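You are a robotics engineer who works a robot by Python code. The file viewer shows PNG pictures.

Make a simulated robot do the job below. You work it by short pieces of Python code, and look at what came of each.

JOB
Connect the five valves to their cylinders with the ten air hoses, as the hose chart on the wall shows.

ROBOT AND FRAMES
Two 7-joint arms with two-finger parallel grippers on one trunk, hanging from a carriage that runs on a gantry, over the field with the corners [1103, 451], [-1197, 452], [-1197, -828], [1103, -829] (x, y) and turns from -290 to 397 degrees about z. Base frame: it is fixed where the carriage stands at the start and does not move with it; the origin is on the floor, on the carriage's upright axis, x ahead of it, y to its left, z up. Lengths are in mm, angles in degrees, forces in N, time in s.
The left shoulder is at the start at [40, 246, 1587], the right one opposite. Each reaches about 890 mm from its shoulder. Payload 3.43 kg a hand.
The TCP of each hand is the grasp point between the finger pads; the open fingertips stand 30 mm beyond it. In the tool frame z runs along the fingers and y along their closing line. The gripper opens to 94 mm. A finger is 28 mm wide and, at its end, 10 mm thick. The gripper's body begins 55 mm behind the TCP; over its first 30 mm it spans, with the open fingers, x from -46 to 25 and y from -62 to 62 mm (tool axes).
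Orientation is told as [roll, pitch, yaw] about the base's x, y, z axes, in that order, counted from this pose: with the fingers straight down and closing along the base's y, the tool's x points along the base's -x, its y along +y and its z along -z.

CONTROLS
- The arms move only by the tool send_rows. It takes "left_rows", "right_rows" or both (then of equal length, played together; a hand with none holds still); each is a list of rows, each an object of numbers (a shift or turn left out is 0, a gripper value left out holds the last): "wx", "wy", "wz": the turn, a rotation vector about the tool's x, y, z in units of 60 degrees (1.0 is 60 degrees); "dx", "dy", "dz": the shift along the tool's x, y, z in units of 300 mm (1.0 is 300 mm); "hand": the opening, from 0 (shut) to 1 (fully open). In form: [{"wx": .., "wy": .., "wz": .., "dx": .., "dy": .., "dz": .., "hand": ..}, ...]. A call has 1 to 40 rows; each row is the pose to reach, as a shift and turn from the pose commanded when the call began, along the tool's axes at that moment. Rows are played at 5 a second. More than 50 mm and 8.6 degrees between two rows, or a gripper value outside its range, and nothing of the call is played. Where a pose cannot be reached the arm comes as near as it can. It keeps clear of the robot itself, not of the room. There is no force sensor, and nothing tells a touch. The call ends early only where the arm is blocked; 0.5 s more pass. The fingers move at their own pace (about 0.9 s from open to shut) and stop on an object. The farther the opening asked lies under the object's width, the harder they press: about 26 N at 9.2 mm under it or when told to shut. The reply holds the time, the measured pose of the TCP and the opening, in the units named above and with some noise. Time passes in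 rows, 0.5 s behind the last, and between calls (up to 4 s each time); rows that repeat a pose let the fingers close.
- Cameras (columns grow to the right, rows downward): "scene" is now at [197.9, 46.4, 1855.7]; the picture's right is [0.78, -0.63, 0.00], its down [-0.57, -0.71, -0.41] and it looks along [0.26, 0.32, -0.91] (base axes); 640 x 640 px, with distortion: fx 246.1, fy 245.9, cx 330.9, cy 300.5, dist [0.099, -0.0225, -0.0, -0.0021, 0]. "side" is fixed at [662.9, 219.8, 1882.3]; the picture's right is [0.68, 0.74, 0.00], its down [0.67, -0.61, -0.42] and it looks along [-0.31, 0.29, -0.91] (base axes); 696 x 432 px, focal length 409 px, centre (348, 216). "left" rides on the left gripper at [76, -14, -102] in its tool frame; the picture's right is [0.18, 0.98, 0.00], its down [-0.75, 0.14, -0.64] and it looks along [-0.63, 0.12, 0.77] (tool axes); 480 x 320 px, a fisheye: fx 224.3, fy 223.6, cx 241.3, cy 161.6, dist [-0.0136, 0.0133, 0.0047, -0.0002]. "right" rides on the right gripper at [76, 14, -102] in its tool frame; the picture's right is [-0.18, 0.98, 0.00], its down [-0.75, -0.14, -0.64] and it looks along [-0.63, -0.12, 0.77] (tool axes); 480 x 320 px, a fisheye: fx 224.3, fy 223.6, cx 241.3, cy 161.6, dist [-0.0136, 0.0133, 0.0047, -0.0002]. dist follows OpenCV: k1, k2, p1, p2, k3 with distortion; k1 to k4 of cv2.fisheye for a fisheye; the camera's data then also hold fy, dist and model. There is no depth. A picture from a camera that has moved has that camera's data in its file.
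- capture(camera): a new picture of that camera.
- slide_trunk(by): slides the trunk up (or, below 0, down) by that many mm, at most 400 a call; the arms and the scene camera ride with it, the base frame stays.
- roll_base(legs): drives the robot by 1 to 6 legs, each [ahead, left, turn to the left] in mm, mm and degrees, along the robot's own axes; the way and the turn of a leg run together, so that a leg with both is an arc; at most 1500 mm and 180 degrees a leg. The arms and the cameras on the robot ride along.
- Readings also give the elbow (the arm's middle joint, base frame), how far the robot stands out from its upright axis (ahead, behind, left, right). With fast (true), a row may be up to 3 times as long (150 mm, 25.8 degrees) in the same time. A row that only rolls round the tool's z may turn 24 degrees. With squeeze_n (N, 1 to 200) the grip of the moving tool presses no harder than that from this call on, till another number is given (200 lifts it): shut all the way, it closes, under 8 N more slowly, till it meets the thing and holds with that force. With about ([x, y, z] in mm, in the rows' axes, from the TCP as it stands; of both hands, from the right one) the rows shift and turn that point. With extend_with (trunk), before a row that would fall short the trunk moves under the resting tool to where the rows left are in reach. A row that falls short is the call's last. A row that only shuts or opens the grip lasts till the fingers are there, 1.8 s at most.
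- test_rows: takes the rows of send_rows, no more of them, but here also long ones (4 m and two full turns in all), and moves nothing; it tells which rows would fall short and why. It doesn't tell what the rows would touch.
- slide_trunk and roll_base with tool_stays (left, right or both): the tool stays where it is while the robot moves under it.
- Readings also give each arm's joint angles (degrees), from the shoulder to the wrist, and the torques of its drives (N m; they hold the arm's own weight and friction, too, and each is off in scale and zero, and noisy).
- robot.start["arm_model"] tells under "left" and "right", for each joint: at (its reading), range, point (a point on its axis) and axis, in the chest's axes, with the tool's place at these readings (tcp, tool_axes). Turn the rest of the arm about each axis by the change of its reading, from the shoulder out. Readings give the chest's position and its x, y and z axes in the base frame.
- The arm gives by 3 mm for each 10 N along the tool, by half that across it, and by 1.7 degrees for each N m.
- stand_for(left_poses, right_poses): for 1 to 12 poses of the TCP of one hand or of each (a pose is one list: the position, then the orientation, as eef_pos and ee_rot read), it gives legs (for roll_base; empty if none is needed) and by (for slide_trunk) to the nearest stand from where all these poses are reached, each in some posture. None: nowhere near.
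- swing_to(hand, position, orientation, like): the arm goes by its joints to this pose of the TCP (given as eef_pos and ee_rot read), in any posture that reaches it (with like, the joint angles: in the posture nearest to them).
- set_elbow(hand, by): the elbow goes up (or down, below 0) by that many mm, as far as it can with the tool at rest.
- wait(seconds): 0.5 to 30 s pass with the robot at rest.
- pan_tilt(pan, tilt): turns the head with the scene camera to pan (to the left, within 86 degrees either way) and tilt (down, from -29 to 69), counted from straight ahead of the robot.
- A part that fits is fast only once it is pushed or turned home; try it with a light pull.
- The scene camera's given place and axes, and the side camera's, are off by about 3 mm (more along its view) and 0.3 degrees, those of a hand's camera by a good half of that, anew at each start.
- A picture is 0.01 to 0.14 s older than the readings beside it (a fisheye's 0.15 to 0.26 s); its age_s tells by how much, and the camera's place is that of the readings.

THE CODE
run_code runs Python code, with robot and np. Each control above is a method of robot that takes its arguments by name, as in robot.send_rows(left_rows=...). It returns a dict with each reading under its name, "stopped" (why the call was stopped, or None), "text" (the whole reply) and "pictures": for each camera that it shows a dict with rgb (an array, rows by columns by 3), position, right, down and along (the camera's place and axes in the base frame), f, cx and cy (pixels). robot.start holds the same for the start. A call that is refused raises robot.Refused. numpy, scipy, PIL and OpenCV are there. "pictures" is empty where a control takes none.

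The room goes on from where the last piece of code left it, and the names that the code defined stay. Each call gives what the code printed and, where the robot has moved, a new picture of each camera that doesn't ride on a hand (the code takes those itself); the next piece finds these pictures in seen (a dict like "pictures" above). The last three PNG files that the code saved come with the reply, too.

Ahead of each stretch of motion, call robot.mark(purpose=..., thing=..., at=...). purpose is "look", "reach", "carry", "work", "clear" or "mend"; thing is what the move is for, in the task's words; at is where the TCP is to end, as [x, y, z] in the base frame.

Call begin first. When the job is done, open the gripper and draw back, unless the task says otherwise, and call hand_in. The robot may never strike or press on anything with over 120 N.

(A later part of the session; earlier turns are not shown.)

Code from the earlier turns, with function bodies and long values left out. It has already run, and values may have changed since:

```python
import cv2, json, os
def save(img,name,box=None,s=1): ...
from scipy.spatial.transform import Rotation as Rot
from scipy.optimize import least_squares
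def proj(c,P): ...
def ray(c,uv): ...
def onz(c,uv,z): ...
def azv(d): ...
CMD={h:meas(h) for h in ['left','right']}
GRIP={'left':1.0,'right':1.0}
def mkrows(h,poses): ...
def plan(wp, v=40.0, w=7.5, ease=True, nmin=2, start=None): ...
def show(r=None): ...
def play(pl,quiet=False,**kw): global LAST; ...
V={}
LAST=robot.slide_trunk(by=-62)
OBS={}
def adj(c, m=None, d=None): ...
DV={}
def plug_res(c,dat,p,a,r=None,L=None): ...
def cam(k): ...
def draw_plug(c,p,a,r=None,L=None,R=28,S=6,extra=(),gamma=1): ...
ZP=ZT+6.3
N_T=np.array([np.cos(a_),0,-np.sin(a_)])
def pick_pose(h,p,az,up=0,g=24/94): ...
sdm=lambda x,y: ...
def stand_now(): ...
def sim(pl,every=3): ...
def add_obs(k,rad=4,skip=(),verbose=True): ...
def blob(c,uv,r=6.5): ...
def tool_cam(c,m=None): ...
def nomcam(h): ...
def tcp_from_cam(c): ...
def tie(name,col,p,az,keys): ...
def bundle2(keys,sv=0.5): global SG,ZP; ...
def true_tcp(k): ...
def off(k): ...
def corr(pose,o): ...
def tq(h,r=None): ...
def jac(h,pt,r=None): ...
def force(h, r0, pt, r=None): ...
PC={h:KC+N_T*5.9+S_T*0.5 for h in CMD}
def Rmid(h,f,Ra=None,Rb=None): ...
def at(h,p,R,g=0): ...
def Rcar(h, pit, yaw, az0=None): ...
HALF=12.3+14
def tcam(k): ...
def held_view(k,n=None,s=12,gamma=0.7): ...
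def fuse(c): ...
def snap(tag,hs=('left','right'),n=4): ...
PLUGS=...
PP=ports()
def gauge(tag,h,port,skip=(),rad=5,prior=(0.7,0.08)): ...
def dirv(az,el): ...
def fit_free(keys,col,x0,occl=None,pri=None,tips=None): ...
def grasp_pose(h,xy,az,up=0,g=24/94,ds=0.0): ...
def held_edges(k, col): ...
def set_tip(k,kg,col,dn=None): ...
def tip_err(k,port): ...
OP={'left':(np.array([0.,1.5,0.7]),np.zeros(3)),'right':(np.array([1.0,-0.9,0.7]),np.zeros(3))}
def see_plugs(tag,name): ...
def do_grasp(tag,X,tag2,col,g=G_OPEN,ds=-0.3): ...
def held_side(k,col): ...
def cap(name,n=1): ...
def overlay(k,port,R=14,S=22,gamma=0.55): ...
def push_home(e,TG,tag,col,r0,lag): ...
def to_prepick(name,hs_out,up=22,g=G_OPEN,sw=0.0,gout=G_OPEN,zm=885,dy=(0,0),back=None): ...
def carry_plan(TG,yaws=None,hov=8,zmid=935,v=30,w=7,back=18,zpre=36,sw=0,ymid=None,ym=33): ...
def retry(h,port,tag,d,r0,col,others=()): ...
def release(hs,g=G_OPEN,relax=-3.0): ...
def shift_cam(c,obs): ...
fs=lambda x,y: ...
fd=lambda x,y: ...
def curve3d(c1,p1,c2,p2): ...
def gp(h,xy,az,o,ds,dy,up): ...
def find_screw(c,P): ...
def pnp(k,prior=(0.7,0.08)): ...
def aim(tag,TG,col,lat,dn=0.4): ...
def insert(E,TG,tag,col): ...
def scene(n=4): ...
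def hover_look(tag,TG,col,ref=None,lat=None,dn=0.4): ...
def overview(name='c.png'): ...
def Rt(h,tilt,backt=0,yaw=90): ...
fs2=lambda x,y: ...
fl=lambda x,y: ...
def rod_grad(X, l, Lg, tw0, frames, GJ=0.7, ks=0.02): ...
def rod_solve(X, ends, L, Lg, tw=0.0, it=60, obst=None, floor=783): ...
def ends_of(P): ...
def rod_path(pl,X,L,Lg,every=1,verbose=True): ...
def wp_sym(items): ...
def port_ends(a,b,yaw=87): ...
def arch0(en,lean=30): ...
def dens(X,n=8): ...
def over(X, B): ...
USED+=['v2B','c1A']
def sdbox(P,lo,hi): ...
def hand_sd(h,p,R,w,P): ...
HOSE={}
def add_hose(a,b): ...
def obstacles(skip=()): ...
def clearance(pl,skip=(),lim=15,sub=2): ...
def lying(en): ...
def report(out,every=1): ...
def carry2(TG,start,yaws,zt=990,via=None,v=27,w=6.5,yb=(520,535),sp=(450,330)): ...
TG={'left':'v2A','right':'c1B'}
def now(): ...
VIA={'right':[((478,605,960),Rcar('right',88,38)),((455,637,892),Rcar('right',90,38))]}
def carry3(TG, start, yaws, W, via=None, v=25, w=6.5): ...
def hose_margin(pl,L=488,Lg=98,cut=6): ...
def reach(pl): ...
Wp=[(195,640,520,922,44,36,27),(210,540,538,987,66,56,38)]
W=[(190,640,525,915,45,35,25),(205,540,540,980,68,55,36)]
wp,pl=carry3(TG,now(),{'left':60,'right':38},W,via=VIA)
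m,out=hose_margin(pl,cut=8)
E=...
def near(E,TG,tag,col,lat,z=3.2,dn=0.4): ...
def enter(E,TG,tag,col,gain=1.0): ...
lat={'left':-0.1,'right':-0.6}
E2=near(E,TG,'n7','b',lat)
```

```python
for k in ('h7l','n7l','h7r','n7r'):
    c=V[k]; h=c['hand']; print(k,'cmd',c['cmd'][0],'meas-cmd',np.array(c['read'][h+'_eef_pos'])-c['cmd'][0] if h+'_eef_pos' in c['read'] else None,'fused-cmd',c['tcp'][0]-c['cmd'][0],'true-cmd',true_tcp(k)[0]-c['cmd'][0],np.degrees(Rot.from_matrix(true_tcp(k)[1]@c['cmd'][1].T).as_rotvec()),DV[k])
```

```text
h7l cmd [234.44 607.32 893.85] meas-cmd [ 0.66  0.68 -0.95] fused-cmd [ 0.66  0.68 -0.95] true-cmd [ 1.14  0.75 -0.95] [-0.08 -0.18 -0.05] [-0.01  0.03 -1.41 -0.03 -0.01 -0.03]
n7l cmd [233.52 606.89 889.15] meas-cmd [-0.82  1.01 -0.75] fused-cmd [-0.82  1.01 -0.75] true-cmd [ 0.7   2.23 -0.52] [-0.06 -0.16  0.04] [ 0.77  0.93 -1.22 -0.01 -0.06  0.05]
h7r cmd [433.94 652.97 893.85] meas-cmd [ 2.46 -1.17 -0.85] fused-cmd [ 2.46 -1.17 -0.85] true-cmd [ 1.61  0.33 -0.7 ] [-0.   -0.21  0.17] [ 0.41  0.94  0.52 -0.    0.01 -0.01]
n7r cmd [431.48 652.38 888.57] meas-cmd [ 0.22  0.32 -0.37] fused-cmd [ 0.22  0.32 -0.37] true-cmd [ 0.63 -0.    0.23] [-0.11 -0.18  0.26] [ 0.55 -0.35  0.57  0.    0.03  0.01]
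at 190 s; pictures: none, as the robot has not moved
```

```python
BOXES=[((196,607,787),(364,700,831))]+[((416+50*i-22,607,787),(416+50*i+22,690,831)) for i in range(5)]+[((170,592,781),(670,790,787)),((-500,0,700),(1400,800,781))]
def cast(c,uv):
    o=np.array(c['position'],float); d=onz(c,uv,700)-o; d/=np.linalg.norm(d)
    if ray(c,uv)[2]>-0.05 if np.ndim(ray(c,uv))==1 else False: return None
    best_=None
    for lo,hi in BOXES:
        t1=(np.array(lo)-o)/d; t2=(np.array(hi)-o)/d; a=np.minimum(t1,t2).max(); b=np.maximum(t1,t2).min()
        if 0<a<b and (best_ is None or a<best_): best_=a
    return None if best_ is None else o+d*best_
def track(k0,k1,show_=None):
    c0=cam(k0); c1=adj(V[k1]); S=3
    g=[cv2.resize(cv2.cvtColor(V[k]['rgb'],cv2.COLOR_RGB2GRAY),None,fx=S,fy=S,interpolation=cv2.INTER_CUBIC) for k in (k0,k1)]
    m=np.zeros_like(g[0]); m[8*S:100*S,30*S:450*S]=255
    pts=cv2.goodFeaturesToTrack(g[0],150,0.02,7*S,mask=m,blockSize=3*S)[:,0]; P=[];p0=[]
    for p in pts:
        Q=cast(c0,(p+0.5)/S-0.5)
        if Q is not None and np.linalg.norm(Q-c0['position'])<330 and Q[1]>585 and 160<Q[0]<680 and Q[1]<690: P.append(Q); p0.append(p)
    P=np.array(P); p0=np.float32(p0); guess=np.float32((proj(c1,P)+0.5)*S-0.5)
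    p1,st,er=cv2.calcOpticalFlowPyrLK(g[0],g[1],p0,guess.copy(),winSize=(11*S,11*S),maxLevel=1,flags=cv2.OPTFLOW_USE_INITIAL_FLOW); U=(p1+0.5)/S-0.5; ok=st[:,0]>0; P=P[ok]; U=U[ok]
    s=least_squares(lambda d:np.r_[((proj(adj(V[k1],None,d),P)-U)/0.25).ravel(),d/([1.0]*3+[0.08]*3)],np.zeros(6),loss='cauchy',f_scale=1.5)
    e=proj(adj(V[k1],None,s.x),P)-U; print(k1,len(P),'pts med %.2f'%np.median(np.linalg.norm(e,axis=1)),'dv',s.x,'vs pnp',DV.get(k1),'sd',np.sqrt(np.diag(np.linalg.inv(s.jac.T@s.jac)))[:3])
    if show_ is not None:
        im=cv2.resize(V[k1]['rgb'],None,fx=S,fy=S,interpolation=cv2.INTER_CUBIC)
        for u,x in zip(U,e): cv2.line(im,tuple(np.int32(u*S+1)),tuple(np.int32((u+10*x)*S+1)),(255,0,0),1); cv2.circle(im,tuple(np.int32(u*S+1)),3,(0,255,0),1)
        show_.append(im[:130*S][::-1,::-1])
    return s.x
D=[]; dl=track('h7l','n7l',D); dr=track('h7r','n7r',D); save(np.vstack(D),'a.png')
print(OBS['h7l'],OBS['n7l'],OBS['h7r'],OBS['n7r'])
```

```text
n7l 95 pts med 0.16 dv [ 1.    1.13 -1.31 -0.03 -0.04  0.  ] vs pnp [ 0.77  0.93 -1.22 -0.01 -0.06  0.05] sd [0.12 0.19 0.19]
n7r 96 pts med 0.37 dv [ 0.6  -0.39  0.48 -0.06  0.04 -0.03] vs pnp [ 0.55 -0.35  0.57  0.    0.03  0.01] sd [0.1  0.16 0.14]
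{'v1A': array([288.99,  91.26]), 'c1B': array([131.74, 131.6 ]), 'v3A': array([204.39, 100.27]), 'v5A': array([146.3 , 110.32])} {'v1A': array([286.69,  95.66]), 'v3A': array([201.54, 104.31]), 'v5A': array([143.37, 113.78])} {'c1B': array([239.15,  96.44]), 'v2A': array([360.07, 129.58]), 'c2A': array([220.93,  34.63]), 'v3A': array([351.44, 122.31]), 'v5A': array([326.27, 102.71])} {'c2A': array([214.78,  38.51]), 'v3A': array([350.61, 125.35]), 'v5A': array([324.79, 106.19])}
at 190 s; pictures: a.png
```

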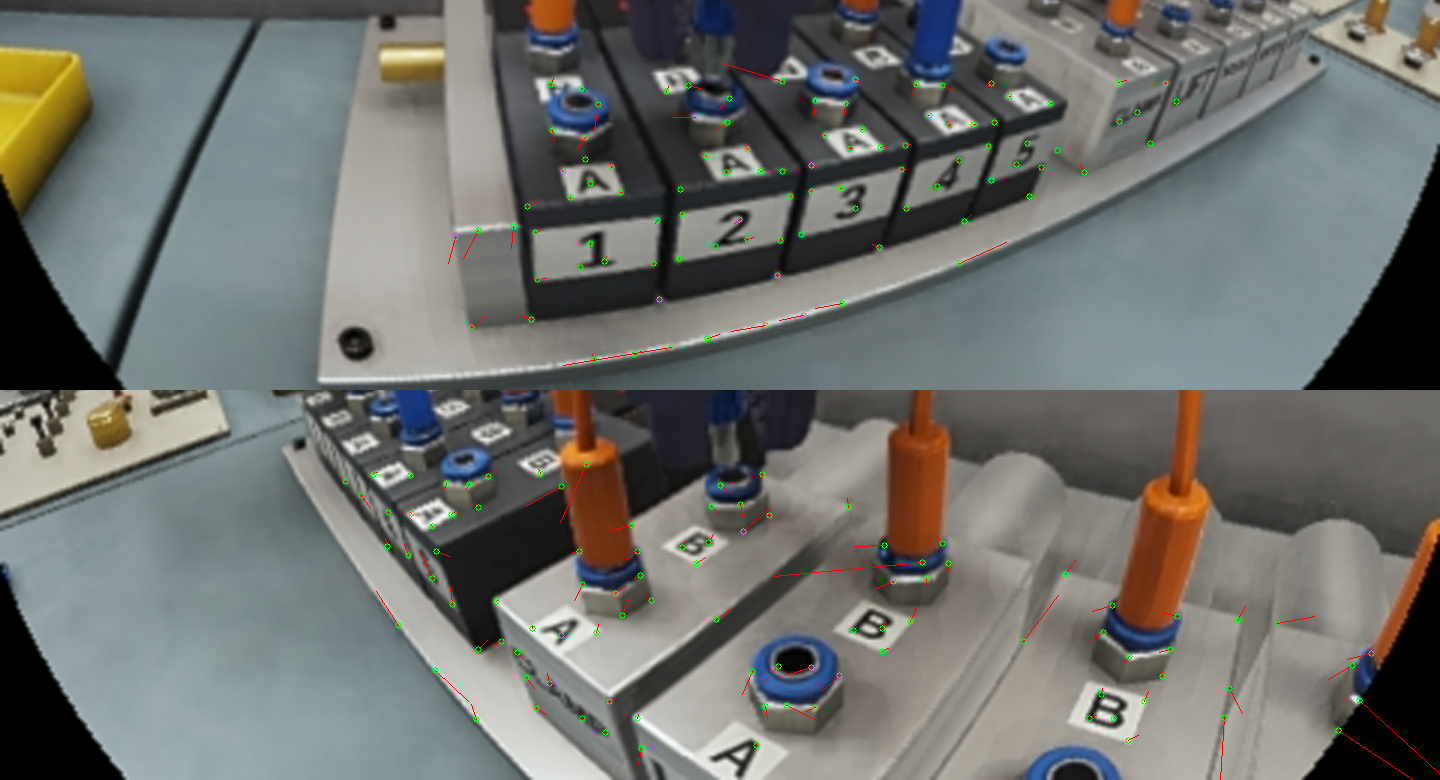

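```python
E2['left']=E2['left']+[0.1,0.1,0]
ok,e=enter(E2,TG,'n7','b')
```

```text
n7al 3 ports; tip-port [ 0.31 -0.12 -3.36]
   F [-1.08 -2.57  6.37] edges [ 14.86 -14.67]
n7ar 2 ports; tip-port [ 0.01  0.03 -2.56]
   F [ 0.64 -0.25  2.62] edges [ 14.46 -14.79]
n7bl 3 ports; tip-port [  0.41  -0.04 -13.43]
   F [-1.82 -4.76 16.24]
n7br 3 ports; tip-port [  0.49  -0.08 -12.85]
   F [ 3.8  -3.81 14.51]
n7cl 3 ports; tip-port [  0.34  -0.39 -13.28]
   F [ 0.86  2.29 -7.32] edges [ 18.93 -14.89]
n7cr 3 ports; tip-port [  1.16  -0.37 -12.68]
   F [-1.46  3.53 -7.62] edges [ 18.61 -15.09]
left pos [234.1 607.2 872.2] meas-cmd [ 0.46  1.77 -3.92] rot [-0.26 -0.04  0.19] w 10.5 q [-24.  -2.   8.  90. -25. -34. -16.]
right pos [432.8 651.9 872.3] meas-cmd [ 0.23 -1.01 -2.1 ] rot [ 0.01 -0.26  0.09] w 10.7 q [ -7.  -4. -17.  74. -20. -38. -22.]
t 193.9 chest [423.6, 266.5, 1522.9] stopped None
ok True
at 194 s; pictures: scene, side, a.png
```

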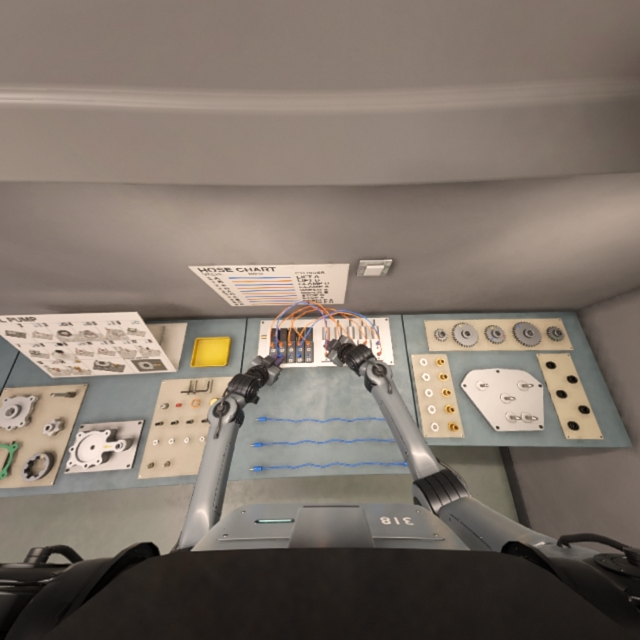

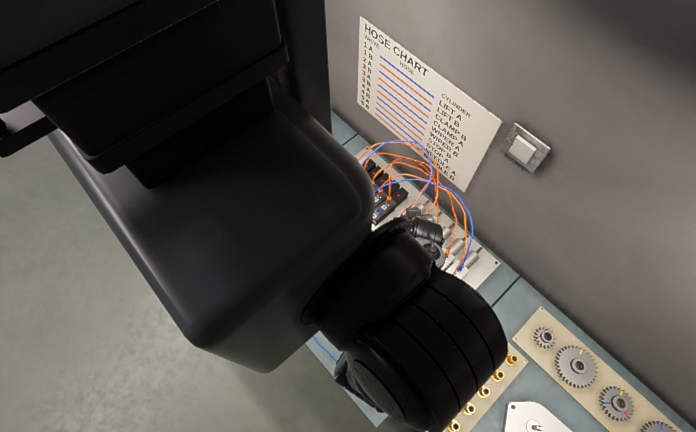

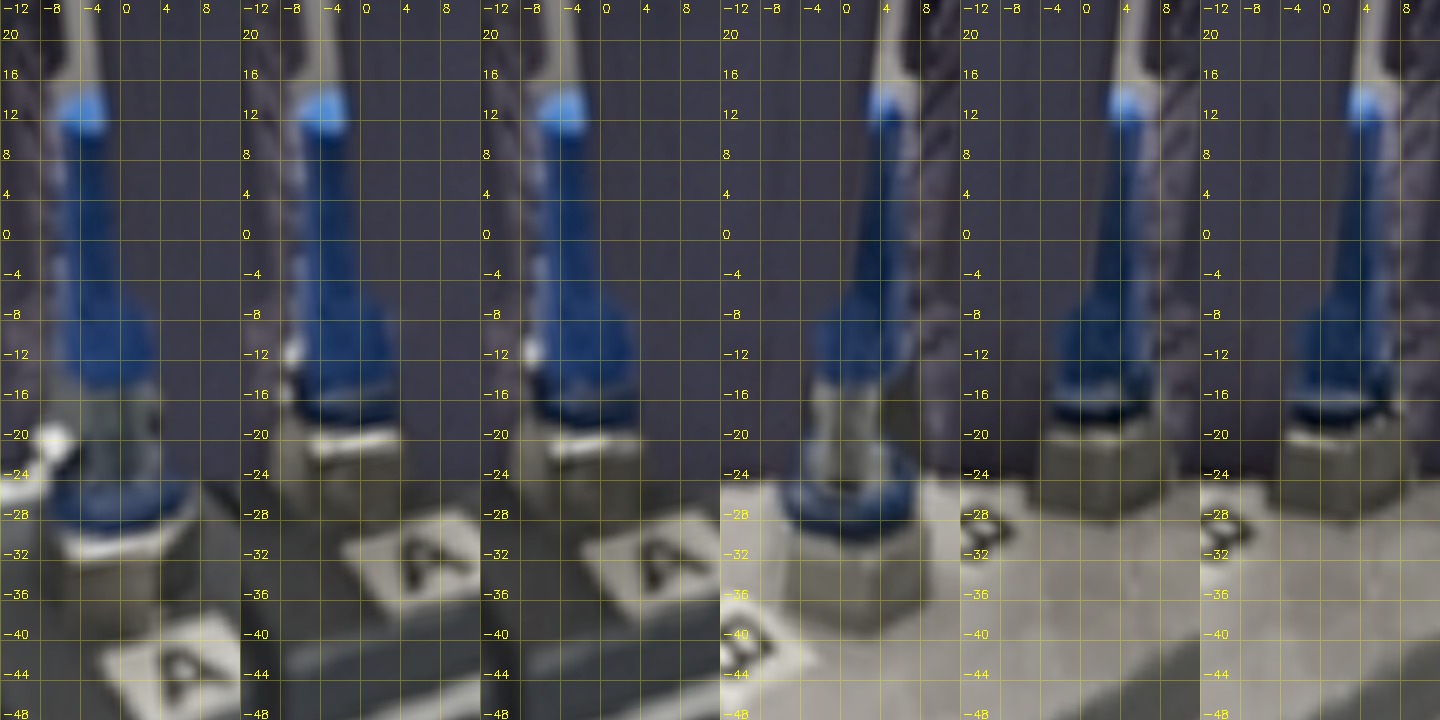

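```python
USED+=['v2A','c1B']; add_hose('v2A','c1B')
def preview(fn,g):
    C0=dict(CMD); G0=dict(GRIP)
    for h in CMD: CMD[h]=(C0[h][0]+[0,0,-3],C0[h][1]); GRIP[h]=g
    try: pl=fn()
    finally: CMD.update(C0); GRIP.update(G0)
    return pl
Rr=CMD['right'][1]; n_=Rr@N_T; n_[2]=0
BK={'right':n_*62+[0,0,26]}
for nm_ in ('b3','b4','b5'):
    pl=preview(lambda:to_prepick(nm_,['left','right'],g=24/94,gout=18/94,dy=(-2,-2),back=BK),18/94)
    print(nm_); clearance(pl,skip=['v2A','c1B'],lim=15); r=robot.test_rows(**{h+'_rows':mkrows(h,pl[h]) for h in pl}); print(len(pl['left']),r['text']); sim(pl,100)
```

```text
b3
left [((7.0, 0, [212.0, 627.0, 836.0]), ('tip', 'port v1A'))]
right [((-2.0, 0, [418.0, 631.0, 894.0]), ('finger', 'hose v2Bc1A')), ((0.8, 0, [416.0, 627.0, 863.0]), ('finger', 'plug c1A')), ((2.6, 1, [466.0, 667.0, 863.0]), ('finger', 'plug c2B')), ((5.2, 0, [416.0, 627.0, 851.0]), ('tip', 'plug c1A')), ((5.6, 1, [466.0, 667.0, 860.0]), ('tip', 'plug c2B')), ((6.5, 0, [433.0, 668.0, 941.0]), ('body', 'hose v2Bc1A')), ((6.8, 1, [466.0, 669.0, 883.0]), ('finger', 'hose v1Bc2B')), ((8.1, 0, [519.0, 676.0, 906.0]), ('body', 'hose v5Bc3B'))]
20 every row is in reach
left 0 tcp [233. 604. 877.] q [-25.  -0.   6.  92. -25. -33. -13.] e 0.0 m 23 elbow [ 173.  197. 1203.] w5 [ 151.  443. 1062.] w6 [ 178.  510. 1032.]
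left 19 tcp [198. 413. 831.] q [   4.   17.  -73.   65.  -27. -105.   11.] e 0.0 m 10 elbow [ 111.  348. 1191.] w5 [294. 428. 989.] w6 [353. 414. 940.]
right 0 tcp [439. 648. 875.] q [ -8.  -1. -18.  77. -21. -38. -19.] e 0.0 m 22 elbow [ 653.  283. 1184.] w5 [ 572.  524. 1055.] w6 [ 524.  581. 1031.]
right 19 tcp [670. 403. 831.] q [   5.   18.  -75.   66.  -31. -104.   13.] e 0.0 m 11 elbow [ 750.  335. 1194.] w5 [572. 420. 989.] w6 [514. 403. 940.]
b4
left [((7.0, 0, [212.0, 627.0, 836.0]), ('tip', 'port v1A'))]
right [((-1.9, 0, [418.0, 631.0, 894.0]), ('finger', 'hose v2Bc1A')), ((0.9, 0, [466.0, 667.0, 863.0]), ('finger', 'plug c2B')), ((4.9, 1, [466.0, 667.0, 860.0]), ('tip', 'plug c2B')), ((5.3, 0, [416.0, 627.0, 851.0]), ('tip', 'plug c1A')), ((6.2, 1, [466.0, 669.0, 883.0]), ('finger', 'hose v1Bc2B')), ((6.6, 0, [433.0, 668.0, 941.0]), ('body', 'hose v2Bc1A')), ((7.9, 0, [519.0, 676.0, 906.0]), ('body', 'hose v5Bc3B'))]
20 every row is in reach
left 0 tcp [233. 604. 877.] q [-25.  -0.   6.  92. -25. -33. -13.] e 0.0 m 23 elbow [ 173.  197. 1203.] w5 [ 151.  443. 1062.] w6 [ 178.  510. 1032.]
left 19 tcp [190. 336. 831.] q [  -0.   20.  -82.   70.  -13. -105.    8.] e 0.0 m 10 elbow [  91.  317. 1194.] w5 [286. 346. 989.] w6 [346. 336. 940.]
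right 0 tcp [439. 649. 875.] q [ -8.  -1. -18.  77. -21. -38. -19.] e 0.0 m 22 elbow [ 653.  283. 1184.] w5 [ 572.  524. 1055.] w6 [ 525.  581. 1031.]
right 19 tcp [663. 338. 831.] q [   1.   20.  -81.   69.  -22. -105.   13.] e 0.0 m 10 elbow [ 758.  308. 1194.] w5 [567. 355. 988.] w6 [508. 338. 940.]
b5
left [((6.9, 0, [212.0, 627.0, 836.0]), ('tip', 'port v1A'))]
right [((-2.0, 0, [418.0, 631.0, 894.0]), ('finger', 'hose v2Bc1A')), ((0.8, 0, [466.0, 667.0, 863.0]), ('finger', 'plug c2B')), ((4.6, 1, [466.0, 667.0, 860.0]), ('tip', 'plug c2B')), ((5.4, 0, [416.0, 627.0, 851.0]), ('tip', 'plug c1A')), ((5.8, 1, [466.0, 669.0, 883.0]), ('finger', 'hose v1Bc2B')), ((6.5, 0, [433.0, 668.0, 941.0]), ('body', 'hose v2Bc1A')), ((7.8, 0, [519.0, 676.0, 906.0]), ('body', 'hose v5Bc3B'))]
21 every row is in reach
left 0 tcp [233. 604. 877.] q [-25.  -0.   6.  92. -25. -33. -13.] e 0.0 m 23 elbow [ 173.  197. 1203.] w5 [ 151.  443. 1062.] w6 [ 178.  510. 1032.]
left 20 tcp [196. 268. 831.] q [  -3.   19.  -93.   70.    6. -105.    0.] e 0.0 m 10 elbow [  95.  298. 1193.] w5 [292. 269. 989.] w6 [352. 268. 940.]
right 0 tcp [439. 649. 875.] q [ -8.  -1. -18.  76. -21. -38. -19.] e 0.0 m 22 elbow [ 653.  284. 1184.] w5 [ 572.  524. 1055.] w6 [ 525.  582. 1031.]
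right 20 tcp [669. 271. 831.] q [  -2.   22.  -90.   71.   -8. -105.    9.] e 0.0 m 10 elbow [ 767.  287. 1197.] w5 [573. 283. 989.] w6 [514. 271. 940.]
at 194 s; pictures: scene, side
```

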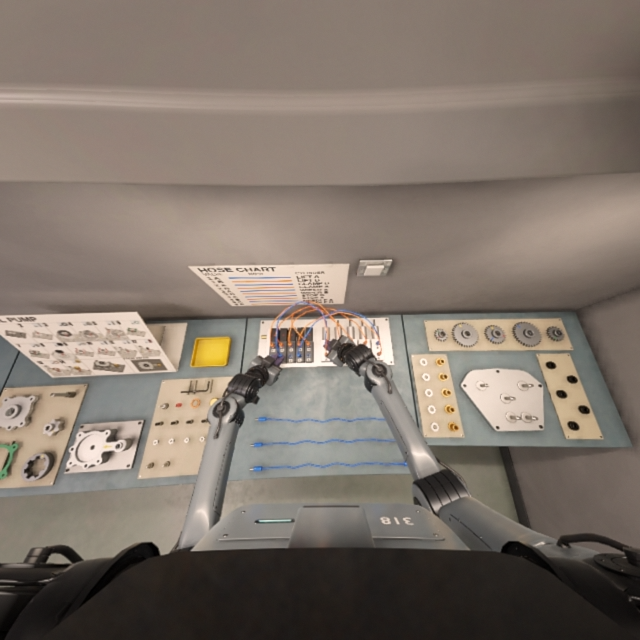

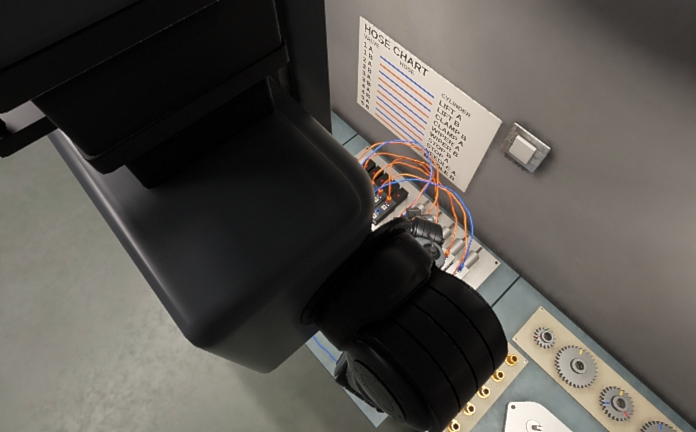

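```python
def to_prepick2(name,g=24/94,gout=20/94,dy=(-2,-2),back=None,up=22,zm=885):
    wp={}
    for i,h in enumerate(CMD):
        xy=np.array(PLUGS[name+('L' if h=='left' else 'R')])+[0,dy[i]]; az=180 if h=='left' else 0
        p0,Q0=CMD[h]; end=corr(grasp_pose(h,xy,az,up,g,1.3),OP[h]); c0=p0+Q0@PC[h]; c1=np.r_[xy,ZP+up]
        out=-Q0[:,2]*45 if back is None or h not in back else np.array(back[h],float)
        c0=c0+out; m=c0+(c1-c0)*0.7; m[2]=zm; m[1]=min(m[1],560)
        wp[h]=[(p0+out*0.45,Q0,gout),(p0+out,Q0,gout),at(h,m,Rcar(h,50,26),g),end]
    return plan(wp,v=35,w=7.5)
BK={'right':n_*62+[0,-2,30]}
pl=preview(lambda:to_prepick2('b3',gout=17/94,back=BK),17/94); clearance(pl,skip=['v2A','c1B'],lim=8,sub=4)
if reach(pl):
    robot.mark(purpose='clear',thing='blue hose in valve 2A and CLAMP B',at=(CMD['right'][0]+[0,0,-3]).round().tolist())
    release(['left','right'],17/94)
    pl=to_prepick2('b3',gout=17/94,back=BK)
    robot.mark(purpose='reach',thing='blue hose for valve 5A to NEEDLE A',at=pl['right'][-1][0].round().tolist())
    play(pl)
    X=see_plugs('p9','b3')
    overview()
```

```text
left [((7.5, 0, [212.0, 627.0, 836.0]), ('tip', 'port v1A'))]
right [((-3.3, 0, [418.0, 631.0, 894.0]), ('finger', 'hose v2Bc1A')), ((0.9, 0, [416.0, 627.0, 863.0]), ('finger', 'plug c1A')), ((2.0, 1, [466.0, 667.0, 863.0]), ('finger', 'plug c2B')), ((4.9, 0, [433.0, 668.0, 941.0]), ('body', 'hose v2Bc1A')), ((5.0, 1, [416.0, 627.0, 863.0]), ('tip', 'plug c1A')), ((7.8, 0, [518.0, 675.0, 902.0]), ('body', 'hose v5Bc3B'))]
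left pos [197.9 413.1 830.7] meas-cmd [ 0.36 -0.4   0.1 ] rot [0.06 0.   0.12] w 23.6 q [   4.   16.  -72.   64.  -32. -104.   15.]
right pos [670.8 403.2 831.7] meas-cmd [1.19 0.26 1.1 ] rot [ 0.34 -0.   -0.21] w 23.6 q [   5.   18.  -74.   64.  -35. -104.   17.]
t 200.2 chest [423.6, 266.0, 1523.6] stopped None
p9l [181.84 415.35 786.89 180.58   6.23  24.52] 0.1 vs [181.8 417. ] off [ 0.3  -0.02  0.34] [ 0.05 -0.03  0.12]
p9r [686.37 404.27 786.89  -1.3    5.94  25.77] 0.1 vs [686.4 404. ] off [0.8  0.29 0.92] [ 0.35 -0.01 -0.18]
at 200 s; pictures: scene, side, a.png, c.png
```

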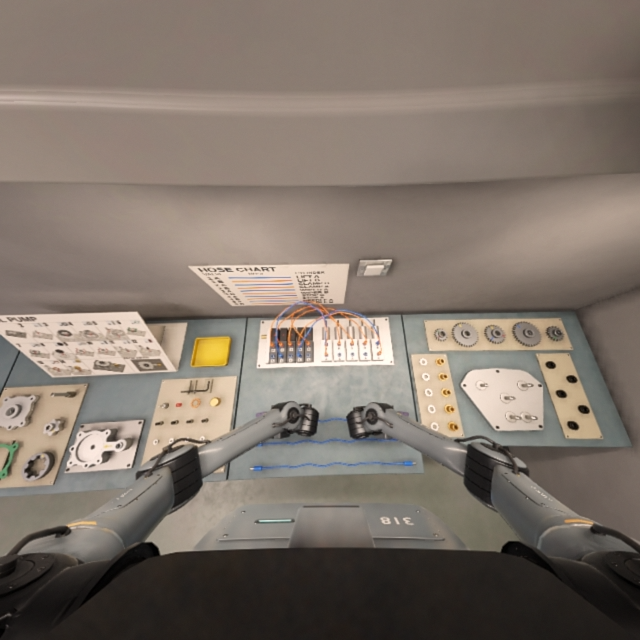

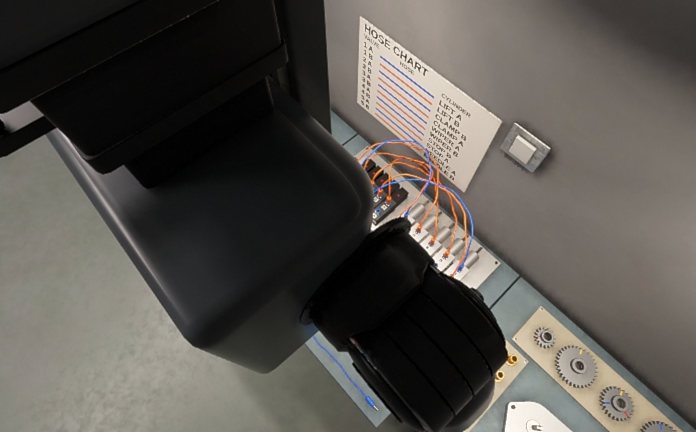

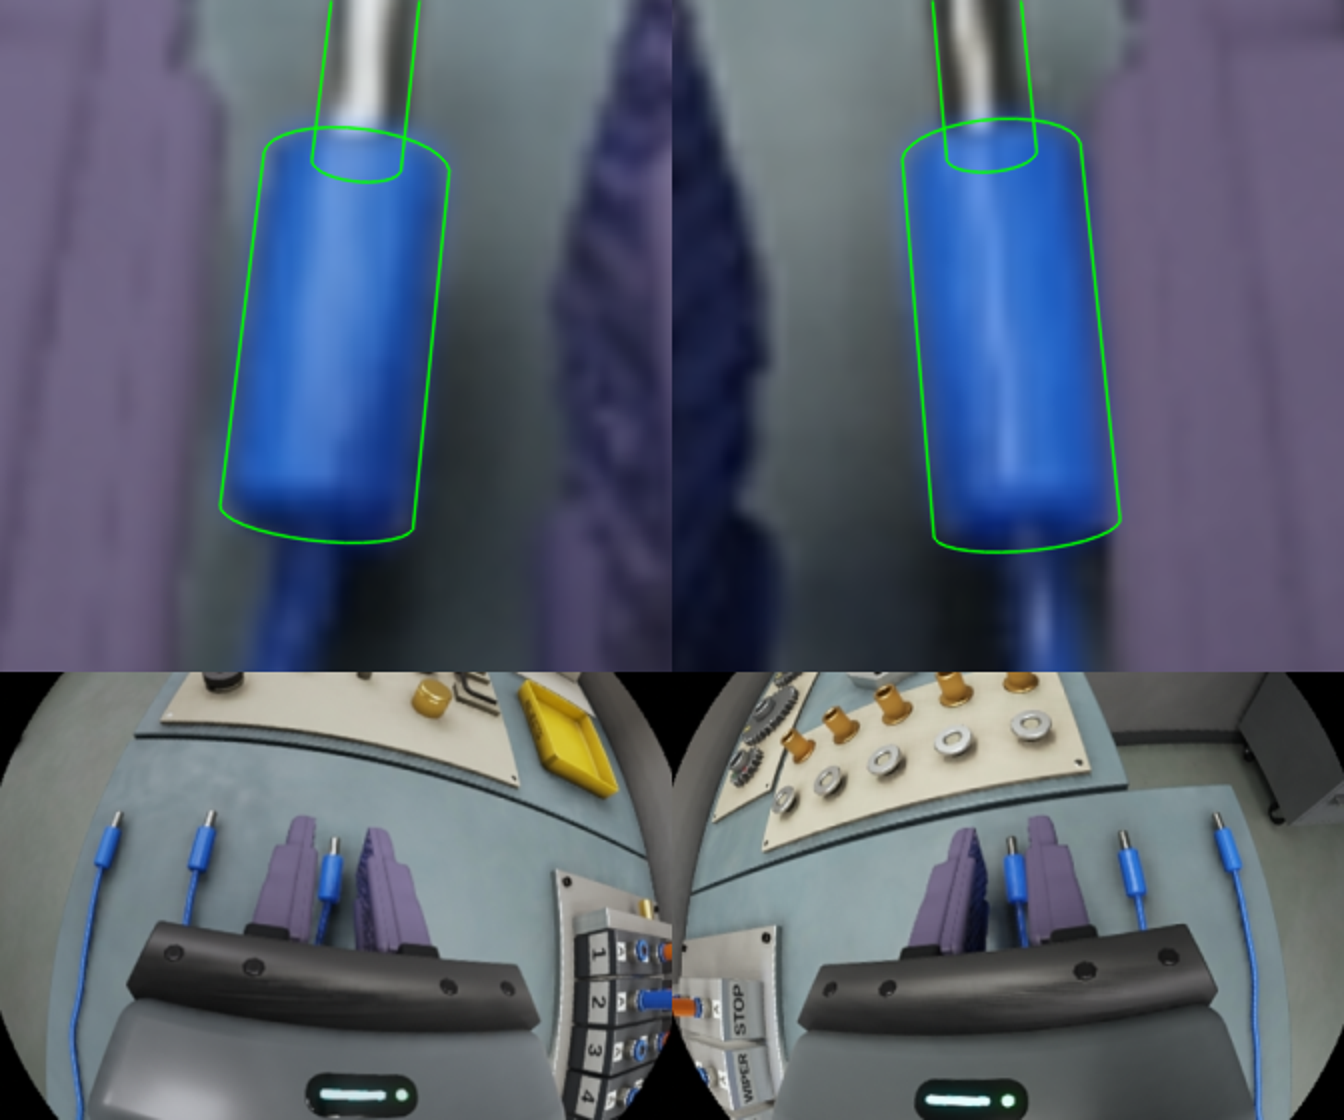

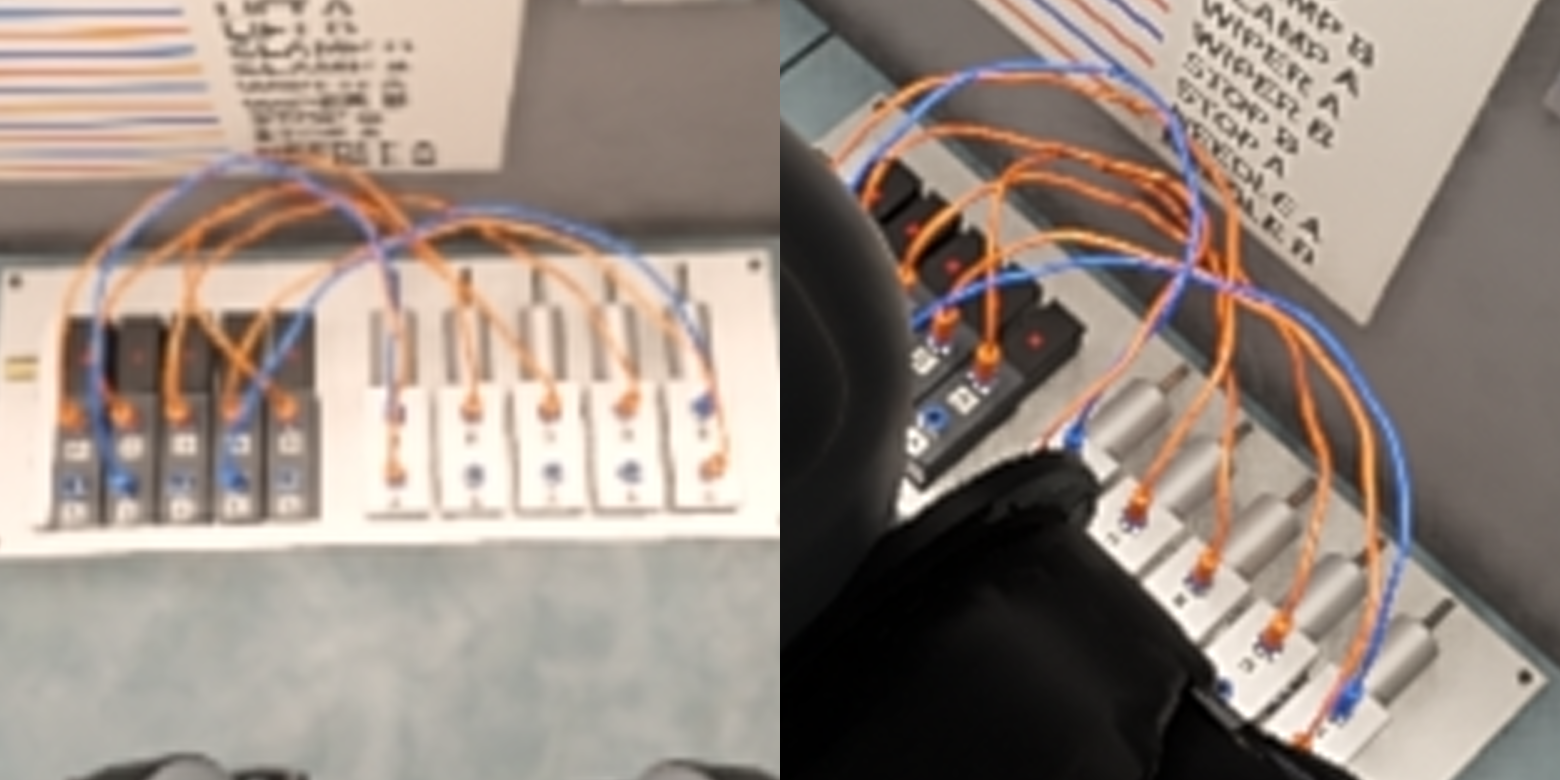

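```python
for h in X: X[h][1]-=0.7
TG={'left':'v5A','right':'c3A'}
robot.mark(purpose='reach',thing='blue hose for valve 5A to NEEDLE A',at=grasp_pose('right',X['right'][:2],X['right'][3],0,0,1.3)[0].round().tolist())
okg=do_grasp('p9',X,'g9','b',g=24/94,ds=1.3); print(okg)
save(np.hstack([held_view(k) for k in ('g8l','g9l','g8r','g9r')]),'a.png')
HOSE['v2Bc1A'][-9:-1]=[(405,740,972),(412,716,960),(415,694,952),(415,672,945),(415,653,935),(416,637,912),(416,629,890),(416,627,868)]
for W in ([(208,658,485,895,45,30,30),(265,600,535,972,72,52,52)],[(208,658,495,905,45,30,30),(265,600,540,980,72,52,52)],[(215,650,490,895,48,32,32),(280,585,530,970,76,58,58)]):
    wp,pl=carry3(TG,now(),{'left':87,'right':87},W)
    print(W,hose_margin(pl,cut=7)[0],len(pl['left']),reach(pl)); clearance(pl,skip=list(TG.values()),lim=12)
```

```text
left pos [198.2 417.5 809.9] meas-cmd [0.92 2.67 1.3 ] rot [0.1  0.27 0.06] w 10.4 q [   7.   12.  -75.   55.  -30. -100.   15.]
right pos [670.7 406.6 809.5] meas-cmd [0.87 2.96 1.2 ] rot [ 0.4  -0.21  0.1 ] w 10.4 q [  7.  14. -77.  56. -33. -99.  17.]
t 202.3 chest [423.4, 265.8, 1524.8] stopped None
left force [0.24 0.58 5.78] dq6 0.97 tcp z 810.27 edges [ 15.7  -15.16]
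right force [-0.87  4.03  8.96] dq6 1.62 tcp z 809.66 edges [ 14.4  -15.75]
True
[(208, 658, 485, 895, 45, 30, 30), (265, 600, 535, 972, 72, 52, 52)] (17, 'v2Bc1A', 17) 25 True
left []
right []
[(208, 658, 495, 905, 45, 30, 30), (265, 600, 540, 980, 72, 52, 52)] (23, 'v2Bc1A', 17) 25 True
left []
right []
[(215, 650, 490, 895, 48, 32, 32), (280, 585, 530, 970, 76, 58, 58)] (23, 'v2Bc1A', 17) 25 True
left []
right []
at 202 s; pictures: scene, side, a.png
```

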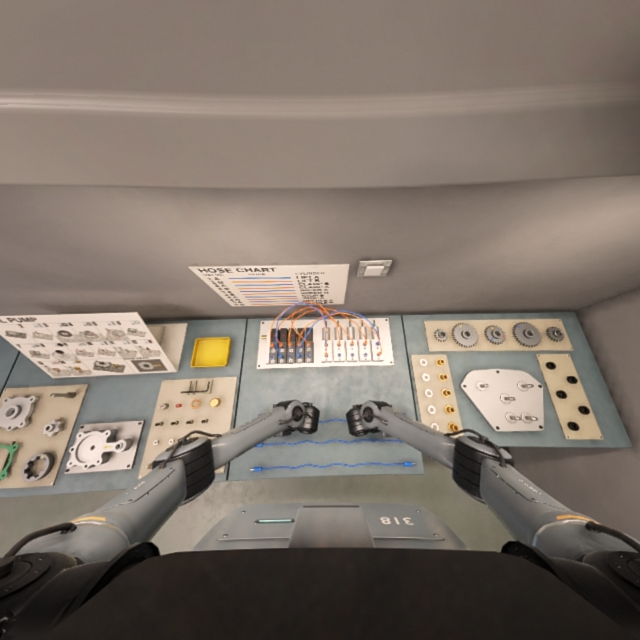

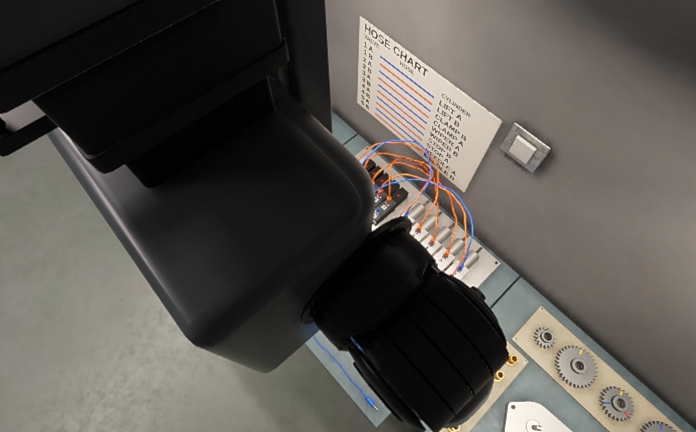

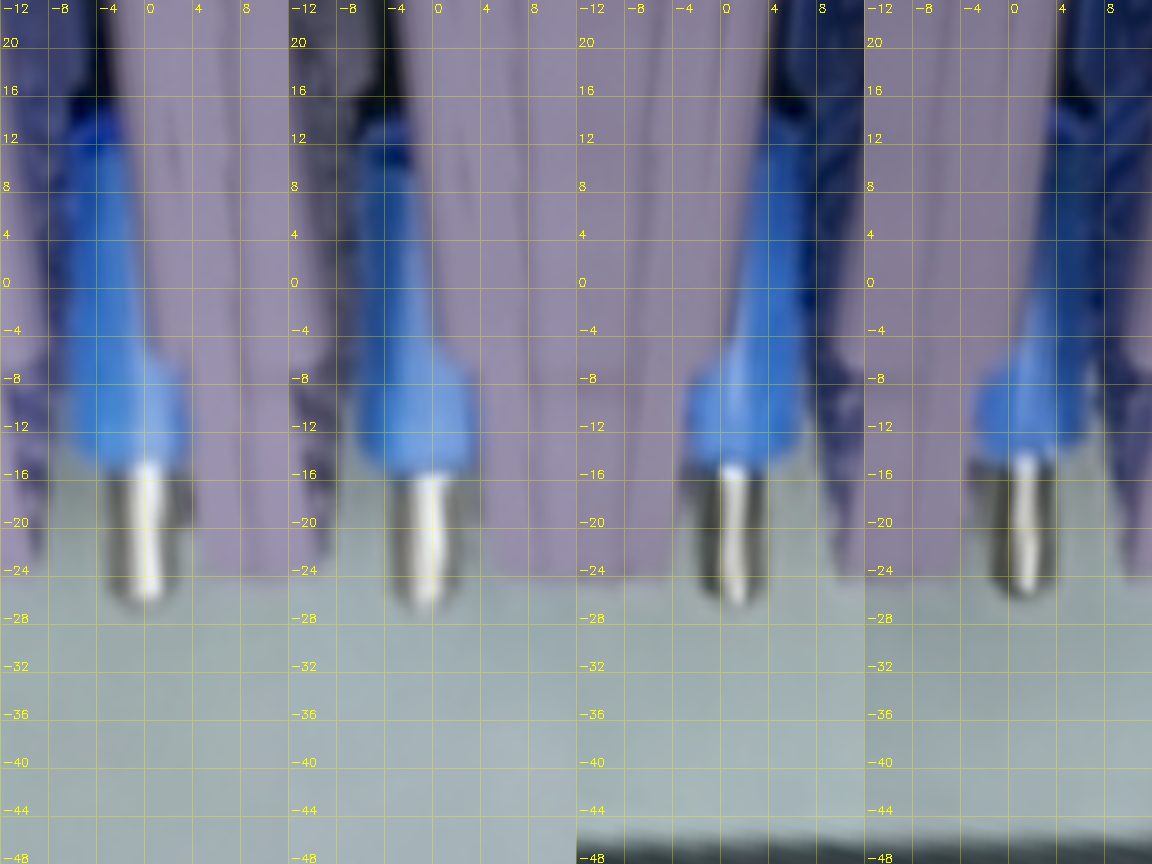

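```python
def via_front(TG,yaws,z1=78):
    v={}
    for h in TG:
        sg=1 if h=='left' else -1; yw=yaws[h]; R4=Rcar(h,88,yw*0.96); n4=R4@N_T; n4[2]=0; P=PP[TG[h]]
        v[h]=[(P+n4*24+[-sg*8,0,HALF+z1],R4),(P+n4*0.5+[0,0,HALF+26],Rcar(h,90,yw))]
    return v
YW={'left':87,'right':87}
wp,pl=carry3(TG,now(),YW,[(215,650,490,895,48,32,32),(280,585,530,970,76,58,58)],via=via_front(TG,YW))
clearance(pl,skip=list(TG.values()),lim=12)
if reach(pl):
    robot.mark(purpose='carry',thing='blue hose for valve 5A to NEEDLE A',at=pl['right'][-1][0].round().tolist())
    r=play(pl)
    lat={'left':0.4,'right':-0.9}
    E=hover_look('h8',TG,'b','g9',lat=lat)
    overview()
```

```text
left []
right []
left pos [346.5 605.8 892.5] meas-cmd [-0.17  1.52 -1.35] rot [ 0.1  -0.01 -0.1 ] w 10.4 q [-20.   4. -34.  89.  30. -34.   4.]
right pos [517.1 604.5 892.2] meas-cmd [-0.07  0.27 -1.65] rot [ 0.2  -0.07  0.04] w 10.4 q [-20.   3. -32.  89.  26. -34.   2.]
t 207.8 chest [423.1, 265.2, 1524.4] stopped None
h8l front 14.88 back -14.22 len 29.10 dn 0.40
  marks 5 rms 0.22 dv [ 0.85  1.43  0.26  0.02 -0.03  0.1 ] sd [0.31 0.21 0.22] tip-port [0.08 2.13 8.29]
h8r front 14.01 back -15.33 len 29.34 dn 0.40
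  marks 4 rms 0.06 dv [ 0.4   0.03 -0.2  -0.01 -0.04 -0.01] sd [0.23 0.23 0.22] tip-port [1.11 0.35 8.23]
left axis [-0.04  0.07] w 10.4
right axis [0.14 0.19] w 10.4
at 208 s; pictures: scene, side, a.png, b.png, c.png
```

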